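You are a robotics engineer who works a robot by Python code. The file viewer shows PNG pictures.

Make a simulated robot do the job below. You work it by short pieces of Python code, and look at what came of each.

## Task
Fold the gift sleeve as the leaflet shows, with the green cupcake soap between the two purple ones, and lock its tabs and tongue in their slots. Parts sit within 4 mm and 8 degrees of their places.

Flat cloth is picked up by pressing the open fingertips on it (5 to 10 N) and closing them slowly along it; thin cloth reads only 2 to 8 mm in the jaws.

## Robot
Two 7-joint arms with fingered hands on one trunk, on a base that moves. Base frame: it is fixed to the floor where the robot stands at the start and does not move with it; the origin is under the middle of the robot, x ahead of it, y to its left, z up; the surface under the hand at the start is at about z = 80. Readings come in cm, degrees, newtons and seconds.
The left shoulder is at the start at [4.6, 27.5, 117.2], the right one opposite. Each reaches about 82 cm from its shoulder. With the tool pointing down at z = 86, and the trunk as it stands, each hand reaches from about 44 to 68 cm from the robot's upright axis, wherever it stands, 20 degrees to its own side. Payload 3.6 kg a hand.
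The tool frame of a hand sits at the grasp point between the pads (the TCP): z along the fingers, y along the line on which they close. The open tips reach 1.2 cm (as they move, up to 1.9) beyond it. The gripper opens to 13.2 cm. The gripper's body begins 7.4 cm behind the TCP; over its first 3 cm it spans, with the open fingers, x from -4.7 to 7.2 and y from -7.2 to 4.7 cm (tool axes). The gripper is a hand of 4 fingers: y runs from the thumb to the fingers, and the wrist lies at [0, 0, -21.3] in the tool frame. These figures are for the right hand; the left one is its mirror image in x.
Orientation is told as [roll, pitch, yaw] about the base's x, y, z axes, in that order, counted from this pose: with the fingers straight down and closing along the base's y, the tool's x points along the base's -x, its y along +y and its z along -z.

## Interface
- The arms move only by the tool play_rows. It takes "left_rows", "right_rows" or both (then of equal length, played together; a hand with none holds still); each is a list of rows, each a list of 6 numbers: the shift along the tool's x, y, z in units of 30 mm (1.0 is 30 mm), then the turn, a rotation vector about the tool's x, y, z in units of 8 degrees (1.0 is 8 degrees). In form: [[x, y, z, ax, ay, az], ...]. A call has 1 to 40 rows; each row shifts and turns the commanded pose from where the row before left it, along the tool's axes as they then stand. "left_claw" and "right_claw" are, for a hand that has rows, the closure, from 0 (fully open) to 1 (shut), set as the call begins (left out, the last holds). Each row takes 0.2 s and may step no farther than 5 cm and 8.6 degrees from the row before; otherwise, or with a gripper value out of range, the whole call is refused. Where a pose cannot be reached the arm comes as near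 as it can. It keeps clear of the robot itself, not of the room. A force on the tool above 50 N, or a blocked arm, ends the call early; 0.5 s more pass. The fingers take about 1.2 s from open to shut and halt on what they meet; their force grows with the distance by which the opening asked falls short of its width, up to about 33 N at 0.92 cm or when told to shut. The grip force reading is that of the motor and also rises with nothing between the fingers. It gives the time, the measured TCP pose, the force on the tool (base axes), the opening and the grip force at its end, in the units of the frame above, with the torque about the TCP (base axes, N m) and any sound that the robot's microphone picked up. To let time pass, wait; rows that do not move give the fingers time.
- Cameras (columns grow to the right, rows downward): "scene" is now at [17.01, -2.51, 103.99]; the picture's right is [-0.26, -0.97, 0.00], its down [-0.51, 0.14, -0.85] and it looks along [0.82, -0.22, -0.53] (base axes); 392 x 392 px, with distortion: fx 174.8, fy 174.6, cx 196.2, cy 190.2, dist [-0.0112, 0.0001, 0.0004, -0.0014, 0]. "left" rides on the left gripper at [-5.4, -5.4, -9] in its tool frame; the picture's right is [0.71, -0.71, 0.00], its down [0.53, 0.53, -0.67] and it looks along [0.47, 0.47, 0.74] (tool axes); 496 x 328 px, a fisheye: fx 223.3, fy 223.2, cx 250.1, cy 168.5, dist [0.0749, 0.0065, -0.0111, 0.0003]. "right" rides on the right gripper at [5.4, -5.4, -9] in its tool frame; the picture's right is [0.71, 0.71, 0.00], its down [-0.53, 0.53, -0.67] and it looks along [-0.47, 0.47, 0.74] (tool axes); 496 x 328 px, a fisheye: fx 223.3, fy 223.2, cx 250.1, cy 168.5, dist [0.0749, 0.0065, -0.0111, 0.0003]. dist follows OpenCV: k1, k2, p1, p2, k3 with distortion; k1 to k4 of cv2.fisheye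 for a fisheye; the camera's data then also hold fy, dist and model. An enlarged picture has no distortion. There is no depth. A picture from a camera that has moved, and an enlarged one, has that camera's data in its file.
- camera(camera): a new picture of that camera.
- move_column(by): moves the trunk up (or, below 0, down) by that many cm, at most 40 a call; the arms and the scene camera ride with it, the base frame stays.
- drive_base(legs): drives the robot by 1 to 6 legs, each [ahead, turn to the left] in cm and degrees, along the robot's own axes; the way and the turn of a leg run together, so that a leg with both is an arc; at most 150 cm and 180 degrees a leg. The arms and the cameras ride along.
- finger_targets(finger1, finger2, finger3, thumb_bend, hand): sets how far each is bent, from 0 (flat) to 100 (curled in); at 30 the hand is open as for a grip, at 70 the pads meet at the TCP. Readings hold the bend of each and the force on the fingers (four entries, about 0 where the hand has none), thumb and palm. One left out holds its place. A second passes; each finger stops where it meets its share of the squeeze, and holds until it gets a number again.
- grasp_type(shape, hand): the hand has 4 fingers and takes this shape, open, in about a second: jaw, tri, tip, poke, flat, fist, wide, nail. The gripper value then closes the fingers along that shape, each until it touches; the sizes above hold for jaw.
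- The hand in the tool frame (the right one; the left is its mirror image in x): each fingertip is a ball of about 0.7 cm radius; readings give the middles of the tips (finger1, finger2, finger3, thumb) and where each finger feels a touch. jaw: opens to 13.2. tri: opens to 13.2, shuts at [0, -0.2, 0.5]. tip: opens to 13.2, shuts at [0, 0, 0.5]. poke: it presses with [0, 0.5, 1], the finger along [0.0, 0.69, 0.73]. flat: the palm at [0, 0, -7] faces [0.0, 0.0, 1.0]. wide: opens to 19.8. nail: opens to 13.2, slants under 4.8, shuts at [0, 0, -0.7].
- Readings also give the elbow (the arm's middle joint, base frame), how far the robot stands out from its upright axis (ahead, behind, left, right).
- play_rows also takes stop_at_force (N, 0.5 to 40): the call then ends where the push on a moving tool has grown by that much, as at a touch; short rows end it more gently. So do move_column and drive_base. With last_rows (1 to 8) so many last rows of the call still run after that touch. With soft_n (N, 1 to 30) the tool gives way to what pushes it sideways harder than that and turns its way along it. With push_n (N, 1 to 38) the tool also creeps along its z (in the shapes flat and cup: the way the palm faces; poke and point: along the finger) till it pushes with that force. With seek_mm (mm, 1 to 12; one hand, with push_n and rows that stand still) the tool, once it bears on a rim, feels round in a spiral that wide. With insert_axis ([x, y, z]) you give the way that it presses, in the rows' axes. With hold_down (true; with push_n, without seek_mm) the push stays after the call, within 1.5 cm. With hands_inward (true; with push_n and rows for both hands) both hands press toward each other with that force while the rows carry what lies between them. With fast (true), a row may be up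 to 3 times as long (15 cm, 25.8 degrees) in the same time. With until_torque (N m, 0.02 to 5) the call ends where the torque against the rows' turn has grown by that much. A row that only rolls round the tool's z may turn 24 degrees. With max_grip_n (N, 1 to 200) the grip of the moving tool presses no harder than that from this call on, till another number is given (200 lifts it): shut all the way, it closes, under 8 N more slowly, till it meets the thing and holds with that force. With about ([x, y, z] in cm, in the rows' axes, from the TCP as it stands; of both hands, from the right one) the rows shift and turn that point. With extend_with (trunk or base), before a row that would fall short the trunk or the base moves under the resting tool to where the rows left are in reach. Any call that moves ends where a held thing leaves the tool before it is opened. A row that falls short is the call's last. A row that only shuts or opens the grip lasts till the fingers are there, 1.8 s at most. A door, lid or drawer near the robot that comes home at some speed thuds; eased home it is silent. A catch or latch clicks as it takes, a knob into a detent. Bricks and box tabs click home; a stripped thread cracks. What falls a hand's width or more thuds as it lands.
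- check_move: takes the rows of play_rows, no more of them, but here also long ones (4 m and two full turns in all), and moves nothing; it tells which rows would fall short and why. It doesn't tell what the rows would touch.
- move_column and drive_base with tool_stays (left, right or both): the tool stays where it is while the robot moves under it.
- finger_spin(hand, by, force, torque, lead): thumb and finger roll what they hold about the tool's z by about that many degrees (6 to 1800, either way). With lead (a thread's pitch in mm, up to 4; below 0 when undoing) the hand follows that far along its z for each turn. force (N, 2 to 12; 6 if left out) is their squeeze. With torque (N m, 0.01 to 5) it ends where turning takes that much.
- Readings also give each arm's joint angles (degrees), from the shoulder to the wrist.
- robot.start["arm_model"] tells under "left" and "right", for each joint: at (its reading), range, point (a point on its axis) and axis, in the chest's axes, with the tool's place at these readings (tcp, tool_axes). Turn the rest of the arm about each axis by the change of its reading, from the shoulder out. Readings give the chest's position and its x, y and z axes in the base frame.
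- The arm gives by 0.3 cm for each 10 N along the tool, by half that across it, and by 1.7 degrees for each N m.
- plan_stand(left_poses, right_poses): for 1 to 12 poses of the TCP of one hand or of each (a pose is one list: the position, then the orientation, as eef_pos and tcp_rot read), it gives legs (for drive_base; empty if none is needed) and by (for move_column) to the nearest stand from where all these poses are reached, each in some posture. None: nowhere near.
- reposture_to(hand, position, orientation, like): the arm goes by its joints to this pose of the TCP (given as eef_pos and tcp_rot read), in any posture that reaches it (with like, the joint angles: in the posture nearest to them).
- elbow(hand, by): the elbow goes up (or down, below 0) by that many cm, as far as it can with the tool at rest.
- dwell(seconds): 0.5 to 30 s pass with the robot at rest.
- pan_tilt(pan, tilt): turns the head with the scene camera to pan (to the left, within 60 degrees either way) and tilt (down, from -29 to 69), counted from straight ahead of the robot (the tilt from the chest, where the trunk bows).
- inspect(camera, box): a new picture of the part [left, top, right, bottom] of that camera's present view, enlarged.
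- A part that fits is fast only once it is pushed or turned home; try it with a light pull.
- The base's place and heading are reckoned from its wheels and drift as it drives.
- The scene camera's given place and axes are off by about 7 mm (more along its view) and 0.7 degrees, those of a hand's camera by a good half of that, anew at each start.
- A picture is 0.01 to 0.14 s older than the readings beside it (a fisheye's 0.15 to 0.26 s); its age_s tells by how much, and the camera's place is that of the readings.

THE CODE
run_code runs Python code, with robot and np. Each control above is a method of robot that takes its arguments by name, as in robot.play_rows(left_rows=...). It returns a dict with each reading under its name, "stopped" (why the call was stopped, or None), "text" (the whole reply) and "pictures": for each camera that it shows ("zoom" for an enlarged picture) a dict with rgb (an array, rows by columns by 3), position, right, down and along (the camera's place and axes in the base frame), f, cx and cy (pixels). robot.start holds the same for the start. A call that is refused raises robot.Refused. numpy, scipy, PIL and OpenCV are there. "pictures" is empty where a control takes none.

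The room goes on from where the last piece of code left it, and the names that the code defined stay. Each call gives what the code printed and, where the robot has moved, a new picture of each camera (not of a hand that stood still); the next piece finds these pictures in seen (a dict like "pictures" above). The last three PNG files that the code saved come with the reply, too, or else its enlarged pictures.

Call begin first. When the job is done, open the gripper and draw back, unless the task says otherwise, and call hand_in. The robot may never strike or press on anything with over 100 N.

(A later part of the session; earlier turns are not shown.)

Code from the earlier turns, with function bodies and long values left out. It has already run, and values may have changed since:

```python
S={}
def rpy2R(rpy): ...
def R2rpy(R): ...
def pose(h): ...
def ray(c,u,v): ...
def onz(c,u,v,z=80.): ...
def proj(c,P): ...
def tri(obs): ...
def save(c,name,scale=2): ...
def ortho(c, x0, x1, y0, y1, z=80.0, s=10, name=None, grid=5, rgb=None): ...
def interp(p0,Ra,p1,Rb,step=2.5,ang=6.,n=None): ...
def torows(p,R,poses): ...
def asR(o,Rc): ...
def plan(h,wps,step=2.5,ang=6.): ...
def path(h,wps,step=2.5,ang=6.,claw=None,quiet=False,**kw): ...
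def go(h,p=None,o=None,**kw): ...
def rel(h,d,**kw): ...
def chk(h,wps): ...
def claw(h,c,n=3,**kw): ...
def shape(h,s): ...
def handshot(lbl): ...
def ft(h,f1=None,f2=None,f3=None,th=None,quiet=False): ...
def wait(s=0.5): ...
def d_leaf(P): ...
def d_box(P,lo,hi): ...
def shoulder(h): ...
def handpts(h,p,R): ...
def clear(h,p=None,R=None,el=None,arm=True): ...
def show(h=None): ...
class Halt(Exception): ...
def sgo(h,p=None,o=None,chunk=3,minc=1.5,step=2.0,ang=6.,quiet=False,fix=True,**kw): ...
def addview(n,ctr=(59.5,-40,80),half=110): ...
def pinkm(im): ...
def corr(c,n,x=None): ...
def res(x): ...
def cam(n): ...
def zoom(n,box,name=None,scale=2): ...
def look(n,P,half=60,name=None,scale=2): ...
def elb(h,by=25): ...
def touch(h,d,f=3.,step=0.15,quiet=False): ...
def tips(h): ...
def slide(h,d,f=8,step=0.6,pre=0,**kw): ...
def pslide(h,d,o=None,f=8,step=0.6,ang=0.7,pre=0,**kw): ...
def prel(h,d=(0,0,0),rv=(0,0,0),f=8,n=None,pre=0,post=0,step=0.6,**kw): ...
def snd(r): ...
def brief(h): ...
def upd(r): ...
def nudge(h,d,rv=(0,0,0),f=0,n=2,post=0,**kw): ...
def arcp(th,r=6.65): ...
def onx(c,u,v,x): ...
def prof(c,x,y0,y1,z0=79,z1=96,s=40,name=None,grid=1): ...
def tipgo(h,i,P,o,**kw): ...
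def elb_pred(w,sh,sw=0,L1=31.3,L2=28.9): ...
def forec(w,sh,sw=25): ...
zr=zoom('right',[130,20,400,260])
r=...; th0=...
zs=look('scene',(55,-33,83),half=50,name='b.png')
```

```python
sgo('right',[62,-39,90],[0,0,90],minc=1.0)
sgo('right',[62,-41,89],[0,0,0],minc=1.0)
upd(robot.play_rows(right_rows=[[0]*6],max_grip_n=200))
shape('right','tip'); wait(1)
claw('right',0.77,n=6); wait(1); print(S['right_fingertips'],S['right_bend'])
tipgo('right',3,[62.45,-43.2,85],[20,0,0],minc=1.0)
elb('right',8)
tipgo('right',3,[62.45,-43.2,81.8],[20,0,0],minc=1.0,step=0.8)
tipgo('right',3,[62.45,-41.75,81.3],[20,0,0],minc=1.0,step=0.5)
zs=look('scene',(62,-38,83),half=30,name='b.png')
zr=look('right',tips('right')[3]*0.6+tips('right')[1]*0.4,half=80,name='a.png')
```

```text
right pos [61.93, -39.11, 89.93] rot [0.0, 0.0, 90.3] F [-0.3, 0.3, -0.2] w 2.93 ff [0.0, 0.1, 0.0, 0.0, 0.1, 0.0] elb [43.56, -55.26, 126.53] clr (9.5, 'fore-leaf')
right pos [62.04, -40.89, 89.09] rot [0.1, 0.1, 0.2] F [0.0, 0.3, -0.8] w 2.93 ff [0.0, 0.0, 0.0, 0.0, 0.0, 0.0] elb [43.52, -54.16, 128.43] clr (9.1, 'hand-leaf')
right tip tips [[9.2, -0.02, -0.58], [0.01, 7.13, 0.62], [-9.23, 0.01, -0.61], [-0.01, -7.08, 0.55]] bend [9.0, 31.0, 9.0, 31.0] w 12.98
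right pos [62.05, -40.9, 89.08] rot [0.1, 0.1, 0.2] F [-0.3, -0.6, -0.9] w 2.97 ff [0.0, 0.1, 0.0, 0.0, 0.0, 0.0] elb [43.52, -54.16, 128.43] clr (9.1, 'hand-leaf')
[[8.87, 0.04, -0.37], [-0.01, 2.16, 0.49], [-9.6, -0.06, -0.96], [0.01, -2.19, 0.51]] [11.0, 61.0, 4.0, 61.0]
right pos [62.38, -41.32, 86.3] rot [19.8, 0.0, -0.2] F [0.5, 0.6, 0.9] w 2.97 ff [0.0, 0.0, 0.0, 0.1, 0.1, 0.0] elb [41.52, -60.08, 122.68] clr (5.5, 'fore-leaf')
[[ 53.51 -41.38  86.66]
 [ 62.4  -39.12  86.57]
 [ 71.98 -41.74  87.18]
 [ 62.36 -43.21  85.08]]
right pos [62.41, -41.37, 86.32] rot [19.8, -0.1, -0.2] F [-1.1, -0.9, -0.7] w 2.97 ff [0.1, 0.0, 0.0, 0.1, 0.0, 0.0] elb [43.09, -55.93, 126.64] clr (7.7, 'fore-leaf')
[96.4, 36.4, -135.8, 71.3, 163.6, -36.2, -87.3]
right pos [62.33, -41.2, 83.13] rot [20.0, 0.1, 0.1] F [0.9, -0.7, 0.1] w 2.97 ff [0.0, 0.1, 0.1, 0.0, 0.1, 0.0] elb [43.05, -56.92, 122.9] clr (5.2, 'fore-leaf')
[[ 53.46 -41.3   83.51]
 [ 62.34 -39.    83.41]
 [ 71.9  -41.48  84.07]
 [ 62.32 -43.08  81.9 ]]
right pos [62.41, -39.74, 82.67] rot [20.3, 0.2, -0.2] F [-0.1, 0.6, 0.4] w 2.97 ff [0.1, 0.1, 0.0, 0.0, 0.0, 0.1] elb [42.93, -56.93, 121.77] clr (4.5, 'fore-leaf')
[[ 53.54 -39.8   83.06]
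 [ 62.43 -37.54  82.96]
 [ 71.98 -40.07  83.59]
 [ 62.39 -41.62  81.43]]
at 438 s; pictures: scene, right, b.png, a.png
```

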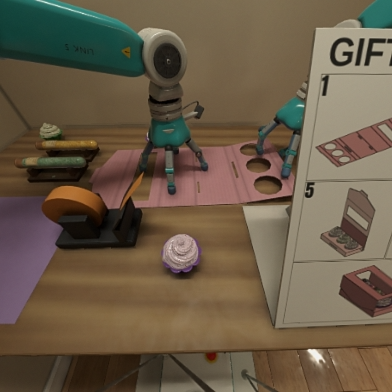

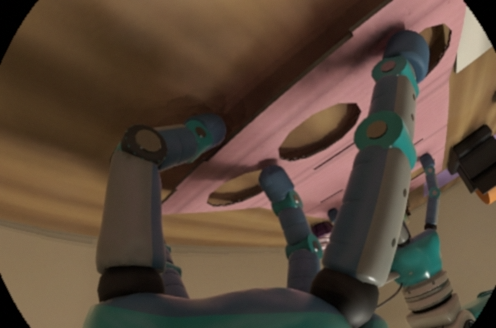

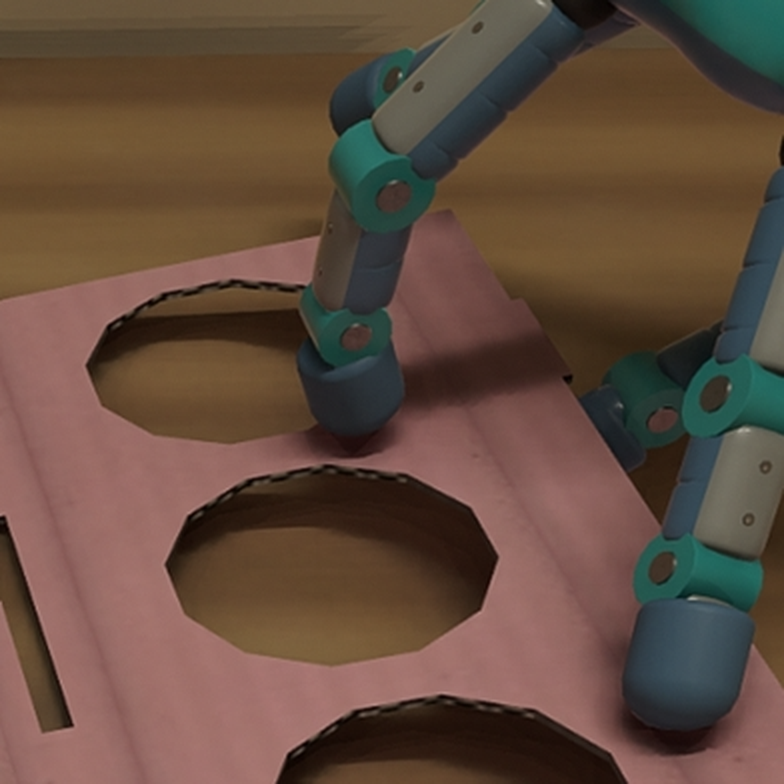

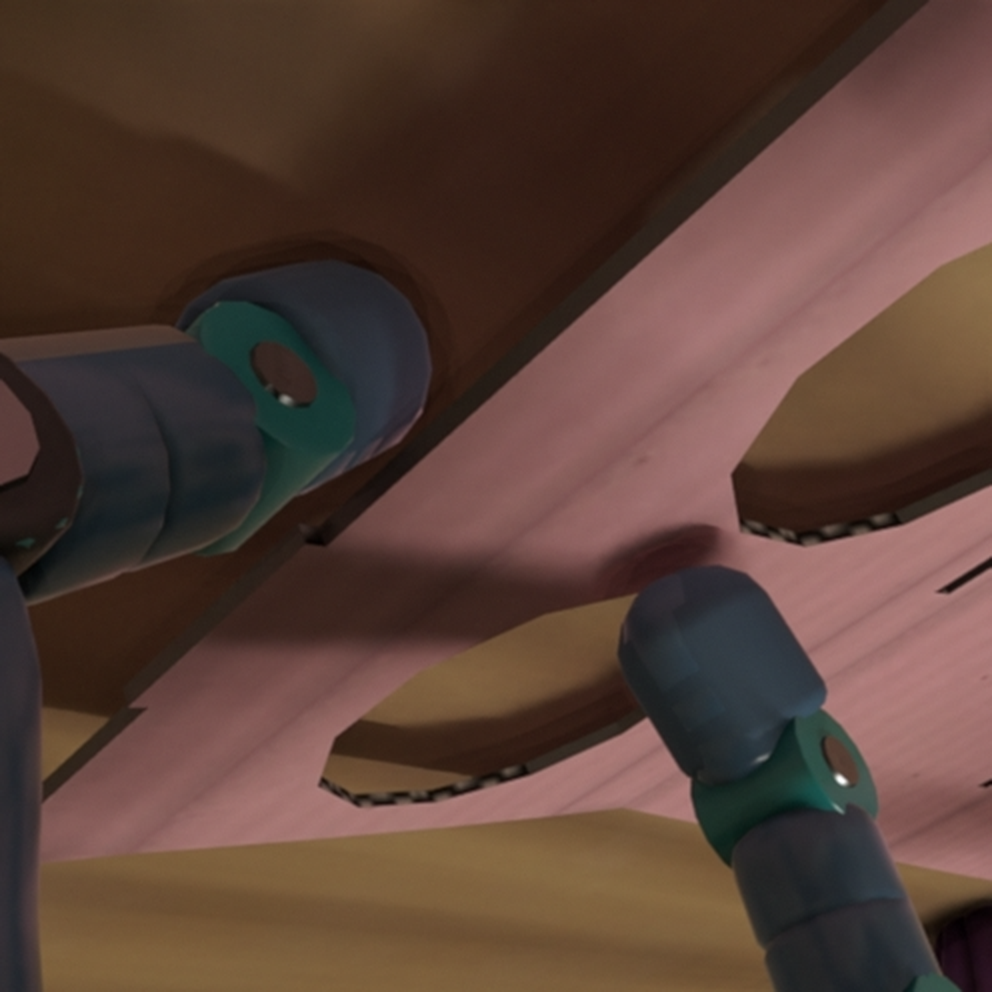

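```python
CMD={}
def setcmd(h): CMD[h]=pose(h)
def cmove(h,p,o,n=None,step=0.4,ang=3.,post=0,quiet=False,**kw):
    p0,Ra=CMD[h]; Rb=asR(o,Ra); p=np.array(p,float)
    rows=torows(p0,Ra,interp(p0,Ra,p,Rb,step,ang,n))+[[0]*6]*post
    r=upd(robot.play_rows(**{h+'_rows':rows},**kw)); snd(r); CMD[h]=(p,Rb)
    if r['stopped']: print('STOP',r['stopped'][:90]); setcmd(h)
    if not quiet: brief(h)
    return r
def tmove(h,off,P,o,**kw):
    R=asR(o,CMD[h][1]); return cmove(h,np.array(P,float)-R@np.array(off),R,**kw)
setcmd('right'); TH=np.array(S['right_fingertips'][3])
for y,z,a in [(-41.62,81.15,18),(-41.6,81.1,12),(-41.55,81.08,7),(-41.45,81.08,2),(-41.35,81.1,-2)]:
    tmove('right',TH,[62.45,y,z],[a,0,0]); t=tips('right'); print('     th',t[3],'f2',t[1],S['right_tcp_rot'])
    if np.linalg.norm(S['right_contact_force'])>15: break
zs=look('scene',(60,-38,82),half=30,name='b.png')
zr=look('right',tips('right')[3]*0.6+tips('right')[1]*0.4,half=80,name='a.png')
```

```text
r p [62.39, -39.82, 82.41] F [-0.3, 0.4, 0.6] ff [0.2, 0.0, 0.0, 0.0, 0.0, 0.0] touch None | other F [0.9, -0.3, 15.1]
     th [ 62.39 -41.75  81.26] f2 [ 62.4  -37.61  82.6 ] [17.6, -0.3, 0.0]
r p [62.5, -39.52, 82.0] F [0.4, -0.9, 2.1] ff [0.0, 3.9, 0.0, 0.1, 2.2, 0.0] touch [None, [-0.02, 1.96, 1.18], None, [0.04, -2.31, -0.24]] | other F [-0.3, 0.5, 13.6]
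     th [ 62.55 -41.7   80.95] f2 [ 62.47 -37.37  81.97] [11.9, -0.1, 0.0]
r p [62.54, -39.61, 81.94] F [-0.7, -2.1, 3.0] ff [0.0, 8.3, 0.0, 0.0, 4.8, 0.0] touch [None, [0.05, 2.02, 1.15], None, [-0.07, -2.22, -0.17]] | other F [0.6, 0.3, 14.5]
     th [ 62.6  -41.87  81.07] f2 [ 62.52 -37.45  81.86] [7.1, -0.3, 0.1]
r p [62.48, -39.49, 81.81] F [0.1, -4.1, 2.8] ff [0.9, 5.8, 0.0, 0.0, 7.4, 0.1] touch [[8.49, -0.07, 0.52], [0.0, 0.8, 0.6], None, [-0.02, -2.19, -0.32]] | other F [0.8, -0.6, 13.8]
     th [ 62.49 -41.54  81.25] f2 [ 62.51 -38.43  81.96] [1.8, -0.1, 0.0]
r p [62.49, -39.49, 81.75] F [0.1, -4.3, 2.5] ff [0.0, 5.0, 0.1, 0.0, 3.4, 0.0] touch [None, [0.07, 0.93, 0.68], None, [-0.05, -2.23, 0.07]] | other F [-0.9, 0.9, 14.1]
     th [ 62.53 -41.97  81.25] f2 [ 62.49 -38.25  81.66] [-1.9, -0.3, -0.1]
at 443 s; pictures: scene, right, b.png, a.png
```

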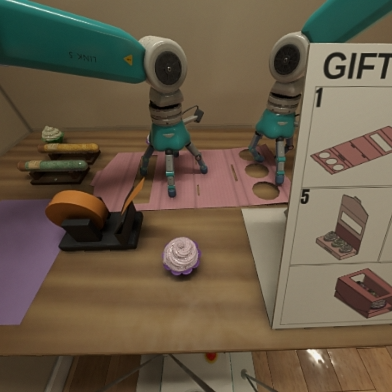

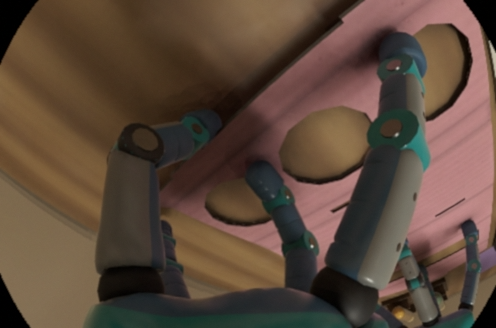

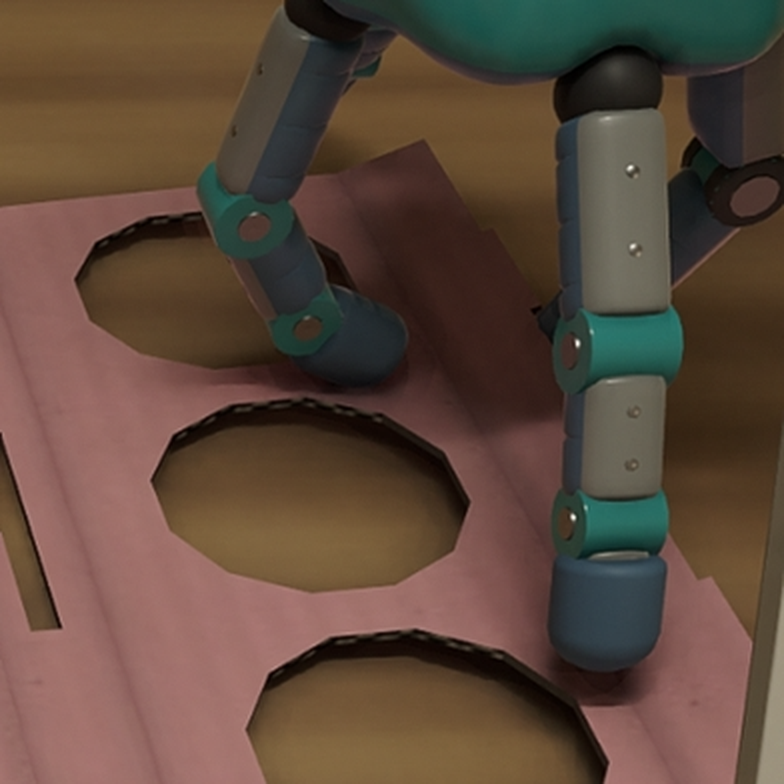

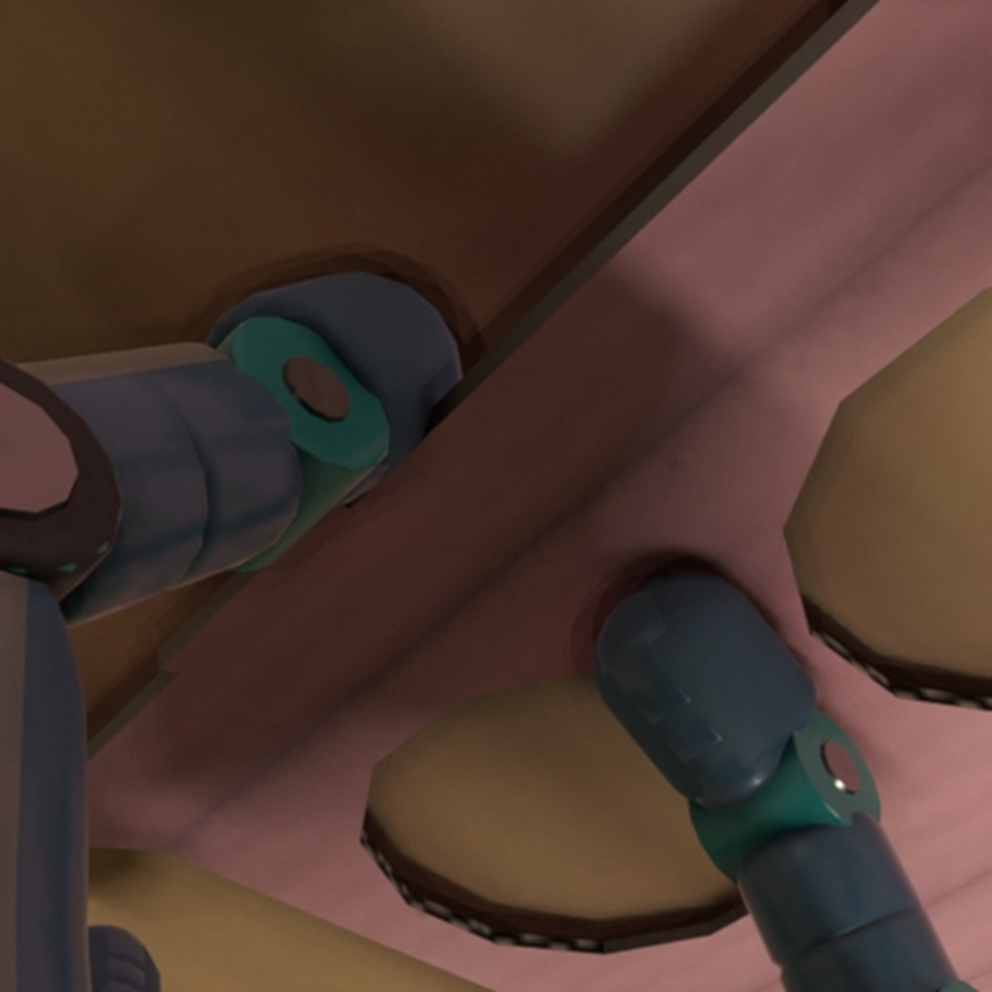

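```python
def rep(h='right'):
    t=tips(h); print('     th',t[3],'f2',t[1],'f1',t[0],S[h+'_tcp_rot'],'w',S[h+'_grip_width'],'gf',S[h+'_grip_force'],clear(h))
for y,z,a in [(-41.2,81.1,-6),(-41.0,81.15,-10),(-40.75,81.3,-13),(-40.5,81.45,-15)]:
    tmove('right',TH,[62.45,y,z],[a,0,0],post=1); rep()
    if np.linalg.norm(S['right_contact_force'])>15: break
zs=look('scene',(58,-38,82),half=35,name='b.png')
zr=look('right',tips('right')[3]*0.6+tips('right')[1]*0.4,half=80,name='a.png')
```

```text
r p [62.38, -39.3, 81.47] F [-0.4, -5.8, 3.1] ff [0.1, 6.1, 0.0, 0.0, 7.2, 0.1] touch [None, [0.04, 0.79, 0.67], None, [-0.01, -2.22, 0.22]] | other F [0.9, 0.2, 13.2]
     th [ 62.37 -41.89  81.18] f2 [ 62.37 -38.27  81.33] f1 [ 54.1  -39.21  81.42] [-6.2, -0.4, -0.3] w 3.12 gf 4.1 (5.0, 'fore-leaf')
r p [62.48, -39.2, 81.26] F [-0.1, -5.9, 2.8] ff [0.1, 6.0, 0.1, 0.0, 6.7, 0.0] touch [None, [0.08, 0.71, 0.64], None, [-0.01, -2.43, 0.16]] | other F [0.4, 0.2, 14.1]
     th [ 62.39 -42.    81.18] f2 [ 62.52 -38.22  81.11] f1 [ 54.04 -39.21  81.29] [-10.3, -0.4, 0.0] w 3.2 gf 5.8 (4.6, 'fore-leaf')
r p [62.51, -38.92, 81.46] F [1.5, -7.3, 2.2] ff [0.0, 4.4, 0.0, 0.0, 6.7, 0.0] touch [None, [-0.06, 0.98, 0.61], None, [0.02, -2.39, 0.17]] | other F [-0.3, 1.6, 14.5]
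     th [ 62.41 -41.72  81.53] f2 [ 62.55 -37.95  81.26] f1 [ 54.46 -38.93  81.33] [-13.3, -0.3, -0.1] w 3.08 gf 2.1 (4.3, 'fore-leaf')
r p [62.52, -38.81, 81.53] F [0.4, -8.7, 3.0] ff [0.1, 5.0, 0.1, 0.0, 6.8, 0.0] touch [None, [0.01, 1.02, 0.59], None, [0.07, -2.55, 0.38]] | other F [-0.3, 2.7, 13.9]
     th [ 62.44 -41.7   81.58] f2 [ 62.49 -37.69  81.26] f1 [ 53.38 -38.66  81.89] [-15.3, -0.4, -0.3] w 3.07 gf 1.8 (4.3, 'fore-leaf')
at 447 s; pictures: scene, right, b.png, a.png
```

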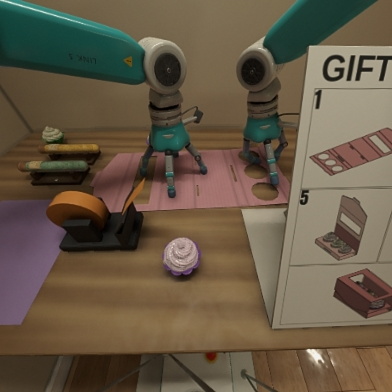

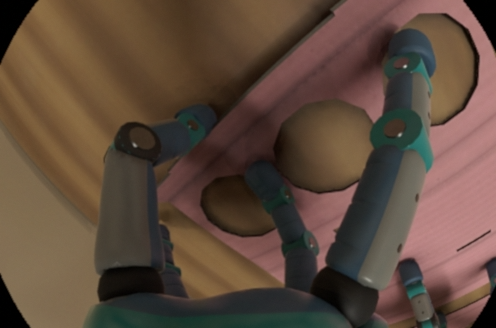

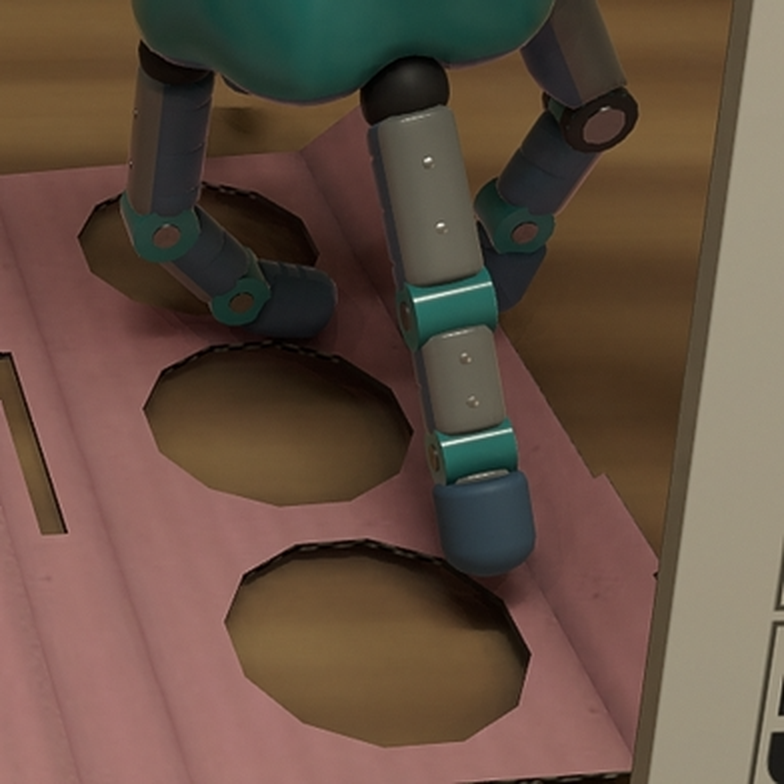

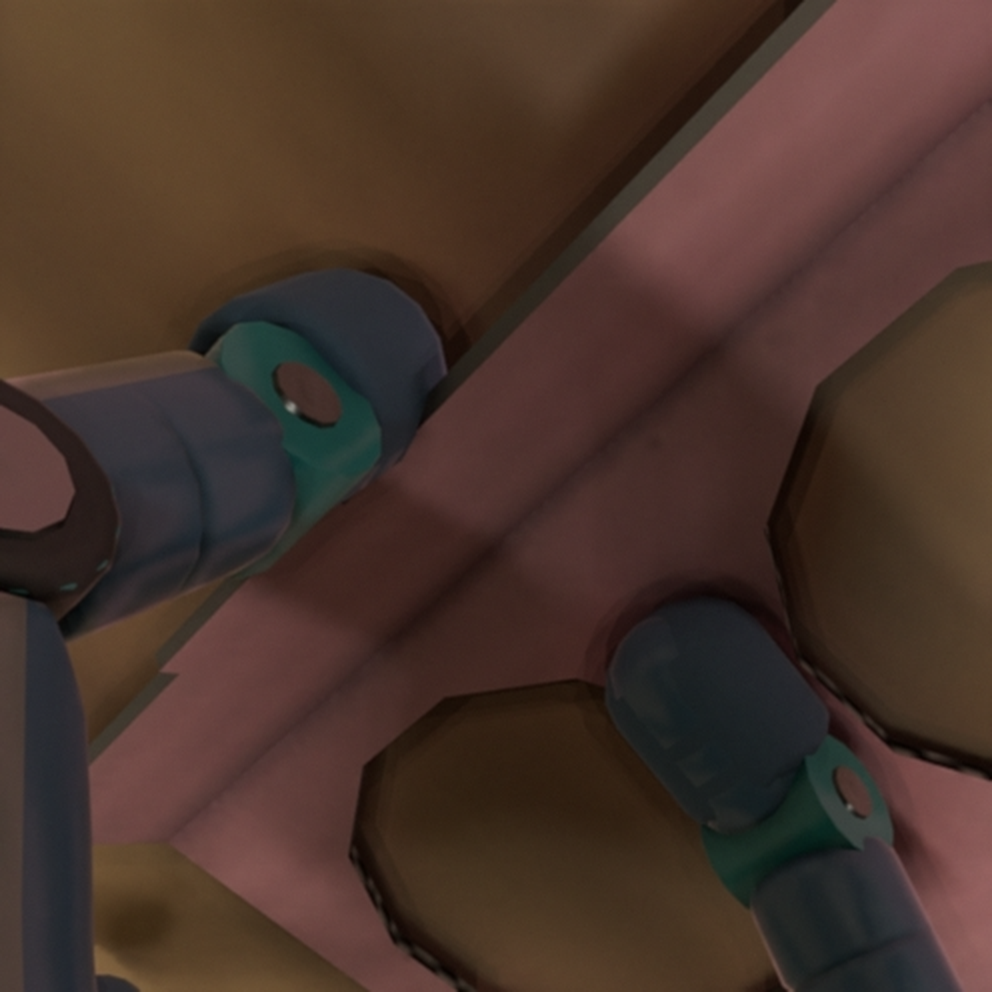

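```python
for y,z,a in [(-40.15,81.45,-15),(-39.8,81.5,-15),(-39.5,81.55,-15)]:
    tmove('right',TH,[62.45,y,z],[a,0,0],post=1); rep()
    if np.linalg.norm(S['right_contact_force'])>16: break
zs=look('scene',(54,-38,82),half=40,name='b.png')
prof(zs,48.3,-43,-30,79,86,s=60,name='c.png')
zr=look('right',tips('right')[3]*0.6+tips('right')[1]*0.4,half=80,name='a.png')
```

```text
r p [62.54, -38.32, 81.37] F [0.7, -6.5, 1.5] ff [0.0, 0.0, 0.0, 0.0, 6.2, 0.1] touch [None, None, None, [-0.03, -2.1, 0.01]] | other F [-1.7, 2.1, 14.8]
     th [ 62.6  -40.72  81.5 ] f2 [ 62.55 -37.15  80.91] f1 [ 53.96 -38.24  81.5 ] [-15.4, -0.4, -0.2] w 3.08 gf 6.9 (3.9, 'fore-leaf')
STOP stopped in row 1 (right hand): the held thing left the tool; the commanded pose is now the
r p [62.55, -38.19, 81.51] F [-1.2, -1.2, 4.7] ff [0.0, 7.5, 0.0, 0.1, 3.2, 0.0] touch [None, [0.11, 1.41, 0.99], None, [0.03, -2.23, 0.24]] | other F [0.9, 0.8, 13.3]
     th [ 62.55 -40.77  81.62] f2 [ 62.59 -36.69  80.86] f1 [ 52.94 -37.9   82.38] [-15.2, -0.3, -0.2] w 3.11 gf 0.1 (4.3, 'fore-leaf')
r p [62.46, -37.69, 81.62] F [0.9, -9.3, 8.1] ff [0.0, 10.6, 0.0, 0.0, 5.4, 0.0] touch [None, [-0.01, 1.5, 1.14], None, [-0.02, -1.87, 0.52]] | other F [-1.4, 5.2, 14.4]
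     th [ 62.43 -40.02  81.63] f2 [ 62.47 -36.29  80.78] f1 [ 52.85 -37.41  82.54] [-15.5, 0.0, -0.1] w 2.89 gf 0.0 (3.9, 'fore-leaf')
at 450 s; pictures: scene, right, b.png, c.png, a.png
```

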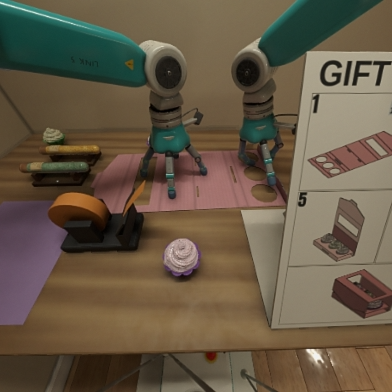

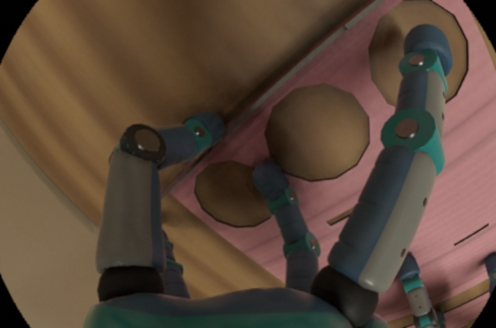

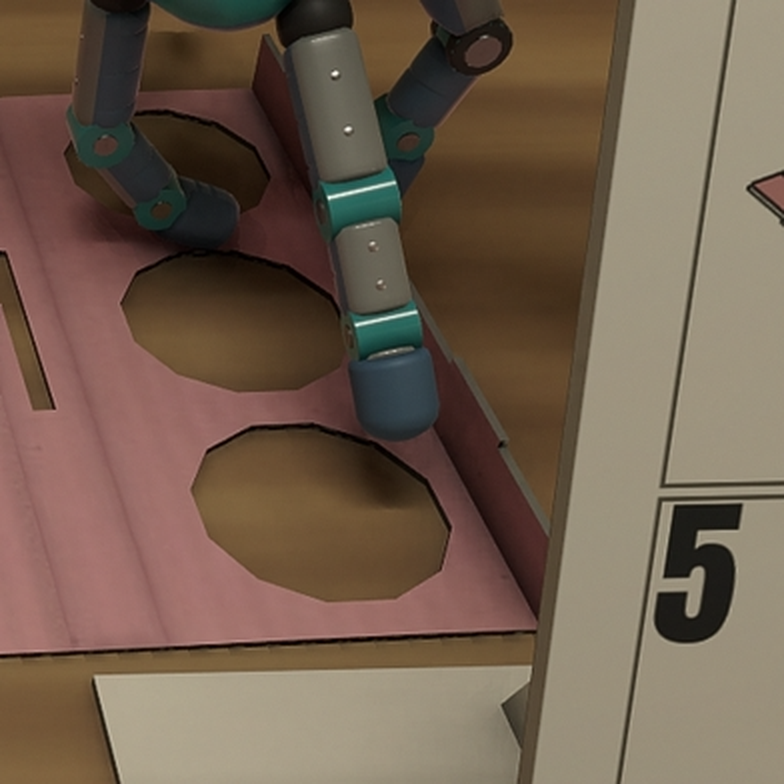

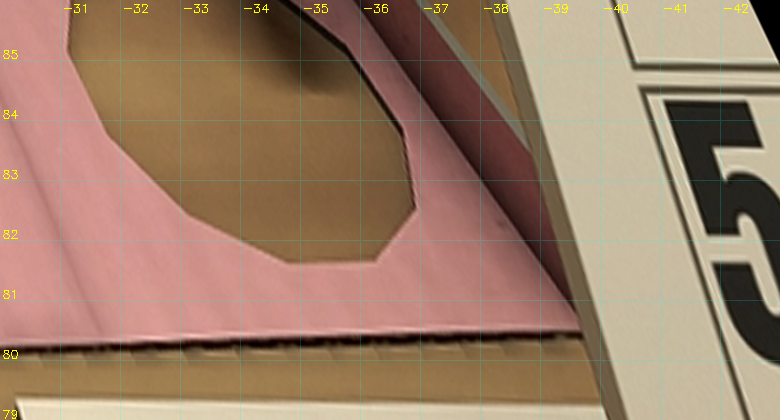

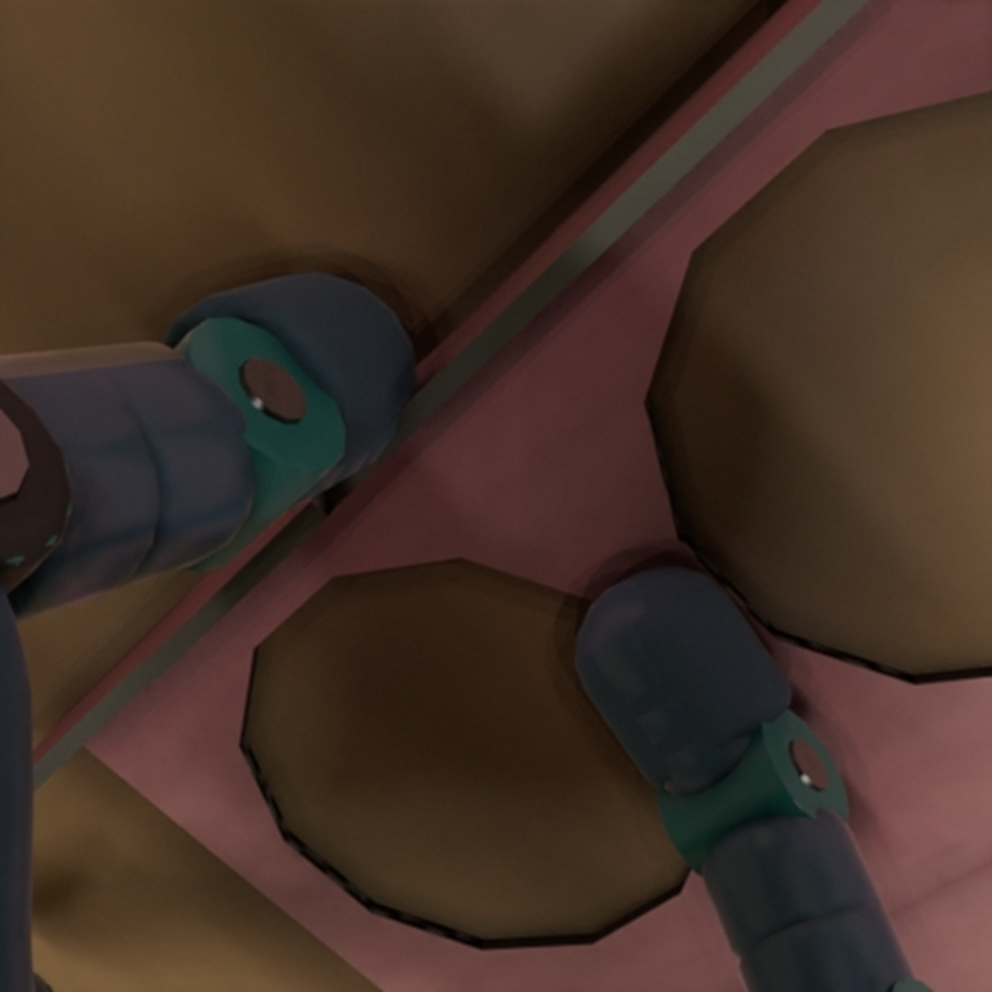

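```python
def ang(c,pts,x,sc=2):
    P=np.array([onx(c,u/sc,v/sc,x) for u,v in pts]); d=np.diff(P,axis=0)
    print(P[:,1:].tolist().__repr__()[:0],P[:,1:].ravel(),'len',np.linalg.norm(d,axis=1),'ang',np.degrees(np.arctan2(d[:,2],-d[:,1])))
    return P
ang(zs,[(0,97),(252,88),(263,36)],69.75)
z2=look('scene',(69.7,-39.5,81.3),half=12,name='a.png')
z3=look('right',(48.3,-39.5,81.3),half=40,name='b.png')
```

```text
[-31.84  80.28 -39.56  80.4  -39.45  82.19] len [7.72 1.79] ang [ 0.93 93.59]
at 450 s; pictures: a.png, b.png
```

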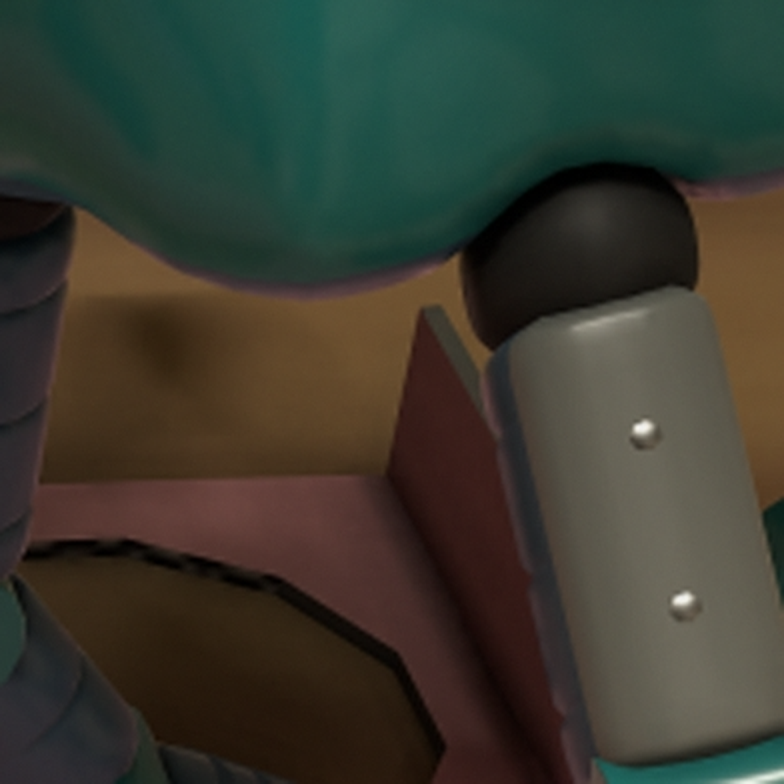

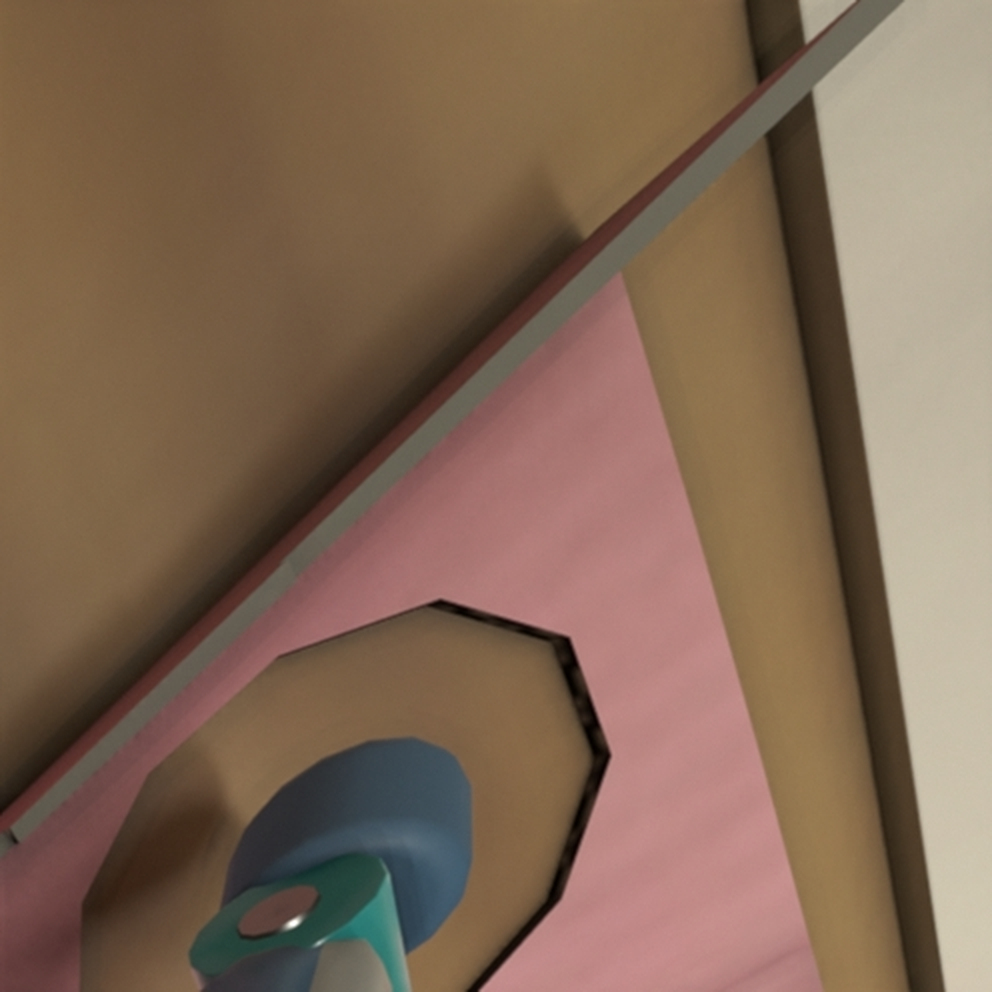

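```python
ang(z2,[(40,484),(387,475),(421,311)],69.75)
for y,z,a in [(-39.25,81.67,-15),(-39.0,81.72,-15)]:
    tmove('right',TH,[62.45,y,z],[a,0,0],post=2); rep()
z2=look('scene',(69.7,-39.0,81.3),half=12,name='a.png')
z3=look('scene',(54,-38,82),half=40,name='b.png')
```

```text
[-36.09  80.36 -39.55  80.38 -39.43  82.21] len [3.46 1.84] ang [ 0.28 93.79]
r p [62.57, -37.56, 82.01] F [-0.5, -11.9, 10.6] ff [0.1, 13.4, 0.0, 0.1, 4.4, 0.0] touch [None, [0.08, 2.1, 1.28], None, [-0.1, -1.73, 0.52]] | other F [0.4, 3.1, 14.8]
     th [ 62.5  -39.71  82.06] f2 [ 62.58 -35.59  80.93] f1 [ 52.96 -37.28  82.93] [-15.4, 0.0, -0.1] w 3.26 gf 0.0 (4.0, 'fore-leaf')
r p [62.57, -37.46, 81.93] F [-1.5, -9.0, 14.2] ff [0.0, 13.5, 0.0, 0.2, 4.0, 0.1] touch [None, [0.13, 2.23, 1.34], None, [-0.02, -1.56, 0.6]] | other F [0.5, 3.5, 13.6]
     th [ 62.5  -39.61  81.99] f2 [ 62.59 -35.37  80.8 ] f1 [ 52.96 -37.18  82.85] [-15.5, 0.0, -0.1] w 3.14 gf 0.0 (4.0, 'fore-leaf')
at 452 s; pictures: scene, right, a.png, b.png
```

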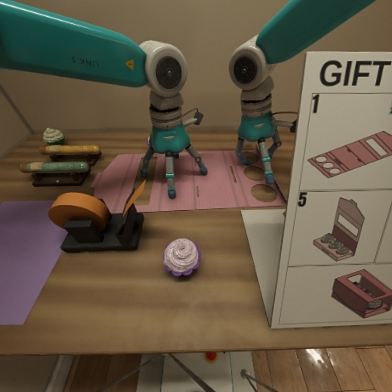

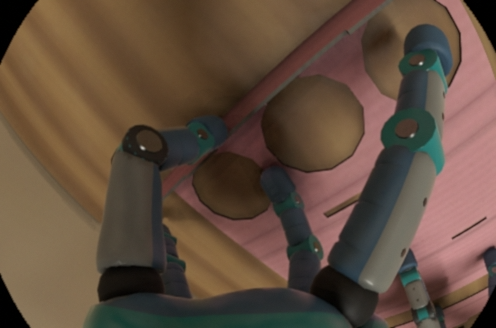

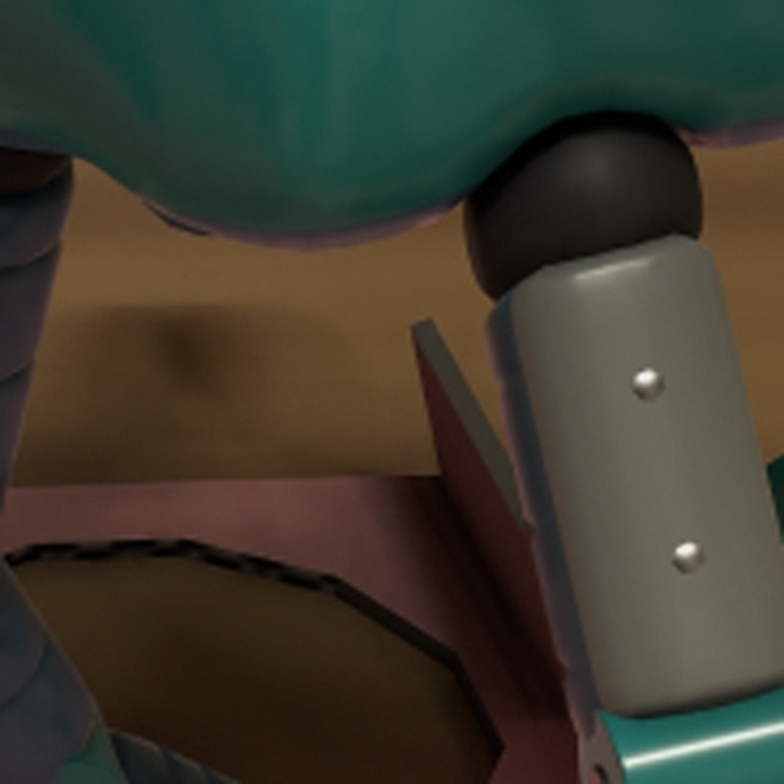

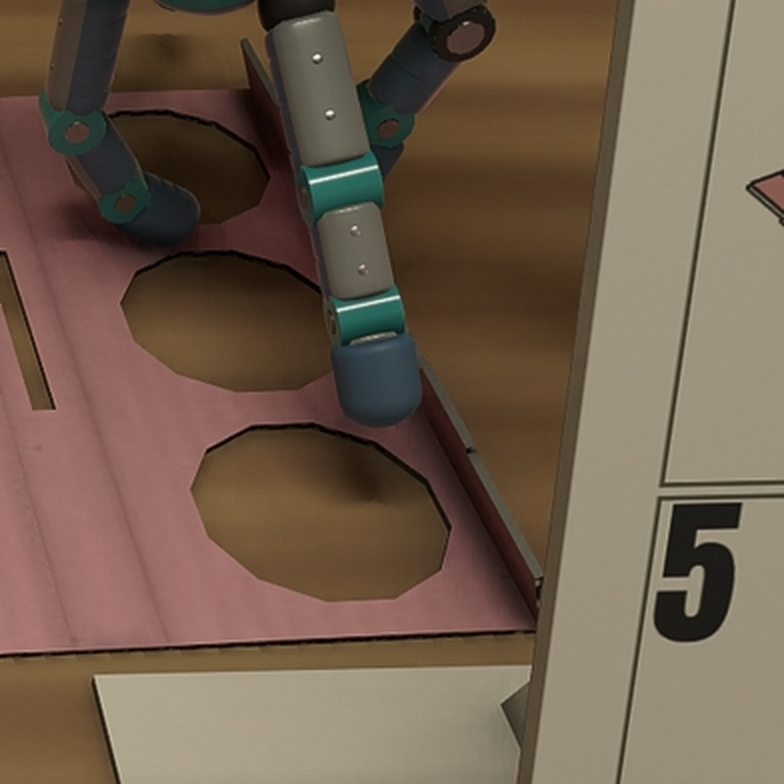

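```python
ang(z2,[(20,488),(442,477),(411,328)],69.75)
for y,z,a in [(-39.6,81.95,-13),(-40.4,82.1,-10),(-41.2,82.2,-6)]:
    tmove('right',TH,[62.45,y,z],[a,0,0],post=1); rep()
wait(1)
z2=look('scene',(69.7,-39.0,82),half=14,name='a.png')
z3=look('scene',(54,-38,82),half=40,name='b.png')
```

```text
[-35.3   80.35 -39.52  80.37 -38.8   82.06] len [4.21 1.83] ang [  0.29 113.12]
r p [62.58, -37.76, 82.23] F [-0.6, -6.0, 9.2] ff [0.0, 8.8, 0.0, 0.0, 2.3, 0.1] touch [None, [0.13, 2.75, 1.47], None, [-0.03, -1.6, 0.65]] | other F [-0.1, 3.1, 14.0]
     th [ 62.55 -39.81  82.31] f2 [ 62.57 -35.29  80.94] f1 [ 52.97 -37.48  83.11] [-13.3, -0.3, -0.3] w 3.1 gf 0.1 (4.5, 'fore-leaf')
r p [62.34, -38.24, 82.21] F [1.1, -0.7, 1.8] ff [0.1, 0.2, 0.0, 0.1, 1.4, 0.0] touch [None, None, None, [0.01, -1.63, 0.55]] | other F [-0.7, 2.6, 13.0]
     th [ 62.3  -40.53  82.17] f2 [ 62.42 -35.56  81.01] f1 [ 52.73 -38.02  83.17] [-10.5, 0.1, -0.2] w 3.23 gf 0.0 (4.6, 'fore-leaf')
r p [62.46, -39.04, 82.39] F [0.0, -0.1, -0.3] ff [0.0, 0.0, 0.1, 0.0, 0.0, 0.1] touch None | other F [-0.7, 3.4, 14.7]
     th [ 62.43 -41.32  82.18] f2 [ 62.47 -36.98  81.54] f1 [ 52.85 -38.91  83.34] [-6.3, 0.0, -0.1] w 2.92 gf 0.0 (5.0, 'fore-leaf')
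at 457 s; pictures: scene, right, a.png, b.png
```

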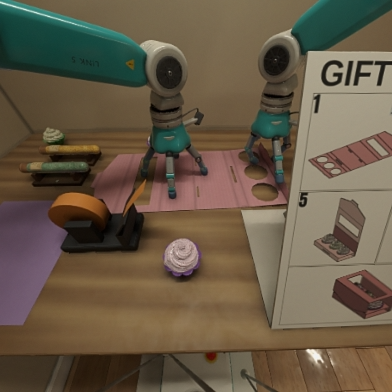

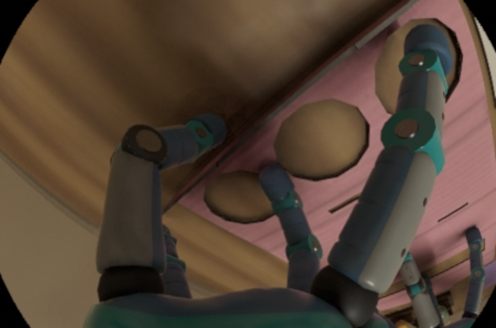

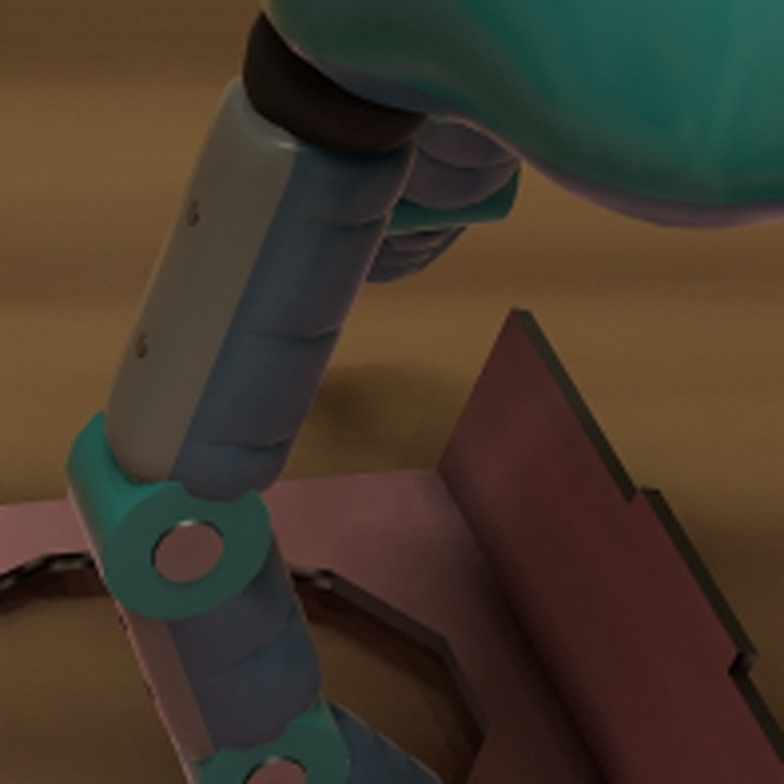

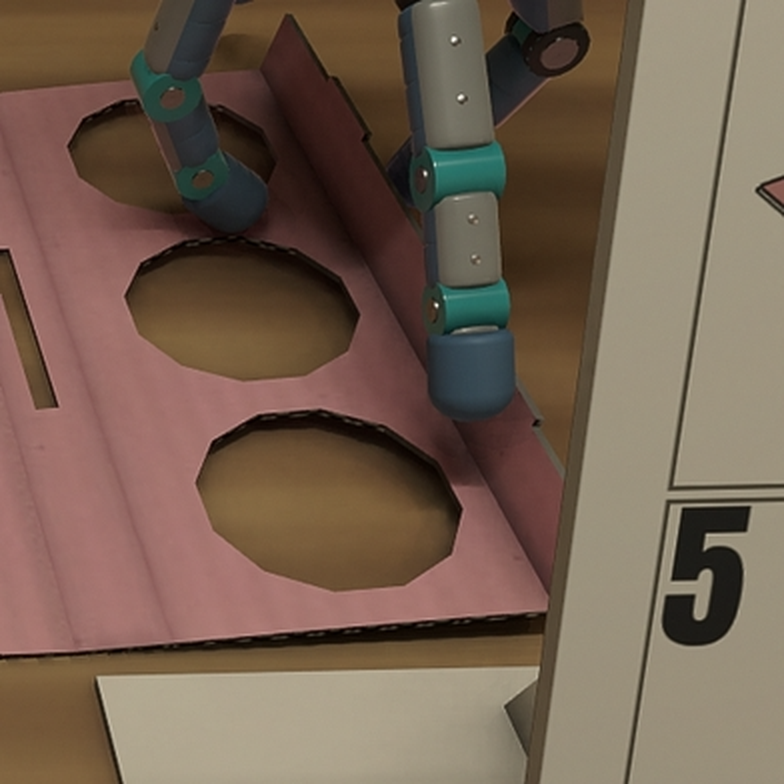

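```python
ang(z2,[(0,507),(438,468),(513,311)],69.75)
ang(z3,[(0,654),(80,648),(178,641),(548,612)],48.3)
```

```text
[-34.97  80.7  -39.56  81.07 -39.87  82.91] len [4.6  1.87] ang [ 4.54 80.25]
 [-28.03  80.2  -29.74  80.33 -31.83  80.47 -39.65  81.1 ] len [1.72 2.1  7.84] ang [4.27 3.94 4.58]
at 457 s; pictures: none, as the robot has not moved
```

```python
for y,z,a in [(-40.8,81.8,-10),(-40.2,81.8,-10),(-39.7,81.9,-8),(-39.35,81.8,-5),(-39.1,81.7,-3)]:
    tmove('right',TH,[62.45,y,z],[a,0,0],post=1); rep()
z2=look('scene',(69.7,-39.0,81.3),half=14,name='a.png')
z3=look('scene',(54,-38,82),half=40,name='b.png')
```

```text
r p [62.37, -38.68, 81.84] F [-0.5, -0.8, 0.9] ff [0.1, 0.6, 0.0, 0.0, 0.4, 0.0] touch [None, [-0.1, 2.05, 1.25], None, [0.02, -1.71, 0.14]] | other F [1.2, 1.6, 14.6]
     th [ 62.34 -41.05  81.72] f2 [ 62.45 -36.73  80.97] f1 [ 52.76 -38.48  82.8 ] [-10.2, 0.1, -0.1] w 3.08 gf 0.0 (4.7, 'fore-leaf')
r p [62.51, -38.11, 81.79] F [-1.2, -2.7, 3.6] ff [0.0, 3.2, 0.1, 0.0, 2.1, 0.0] touch [None, [-0.02, 1.96, 1.17], None, [-0.02, -1.82, 0.33]] | other F [1.2, 2.0, 13.5]
     th [ 62.48 -40.48  81.67] f2 [ 62.59 -36.16  80.92] f1 [ 52.9  -37.91  82.75] [-10.3, 0.1, -0.1] w 3.01 gf 0.1 (4.3, 'fore-leaf')
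r p [62.46, -37.65, 82.0] F [-0.2, -3.4, 0.5] ff [0.0, 0.7, 0.1, 0.0, 3.5, 0.0] touch [None, [0.06, 2.38, 1.31], None, [0.0, -1.81, 0.59]] | other F [-0.2, 3.0, 14.6]
     th [ 62.42 -40.02  81.85] f2 [ 62.5  -35.41  81.04] f1 [ 52.85 -37.46  82.96] [-8.6, 0.1, -0.2] w 3.23 gf 0.1 (4.6, 'fore-leaf')
r p [62.39, -37.45, 82.07] F [-0.4, -4.3, 1.2] ff [0.0, 0.1, 0.0, 0.1, 5.1, 0.0] touch [None, None, None, [0.03, -1.81, 0.7]] | other F [0.6, 1.4, 14.3]
     th [ 62.35 -39.81  81.79] f2 [ 62.43 -35.29  81.44] f1 [ 52.78 -37.31  83.01] [-5.5, -0.1, -0.2] w 3.13 gf 0.1 (4.6, 'fore-leaf')
r p [62.35, -37.38, 81.92] F [-1.1, -5.8, 2.2] ff [0.0, 0.0, 0.1, 0.1, 5.8, 0.0] touch [None, None, None, [-0.01, -2.0, 0.69]] | other F [0.7, 2.2, 14.8]
     th [ 62.31 -39.73  81.57] f2 [ 62.39 -35.2   81.36] f1 [ 52.74 -37.26  82.88] [-3.7, 0.0, -0.3] w 3.24 gf 0.0 (4.7, 'fore-leaf')
at 462 s; pictures: scene, right, a.png, b.png
```

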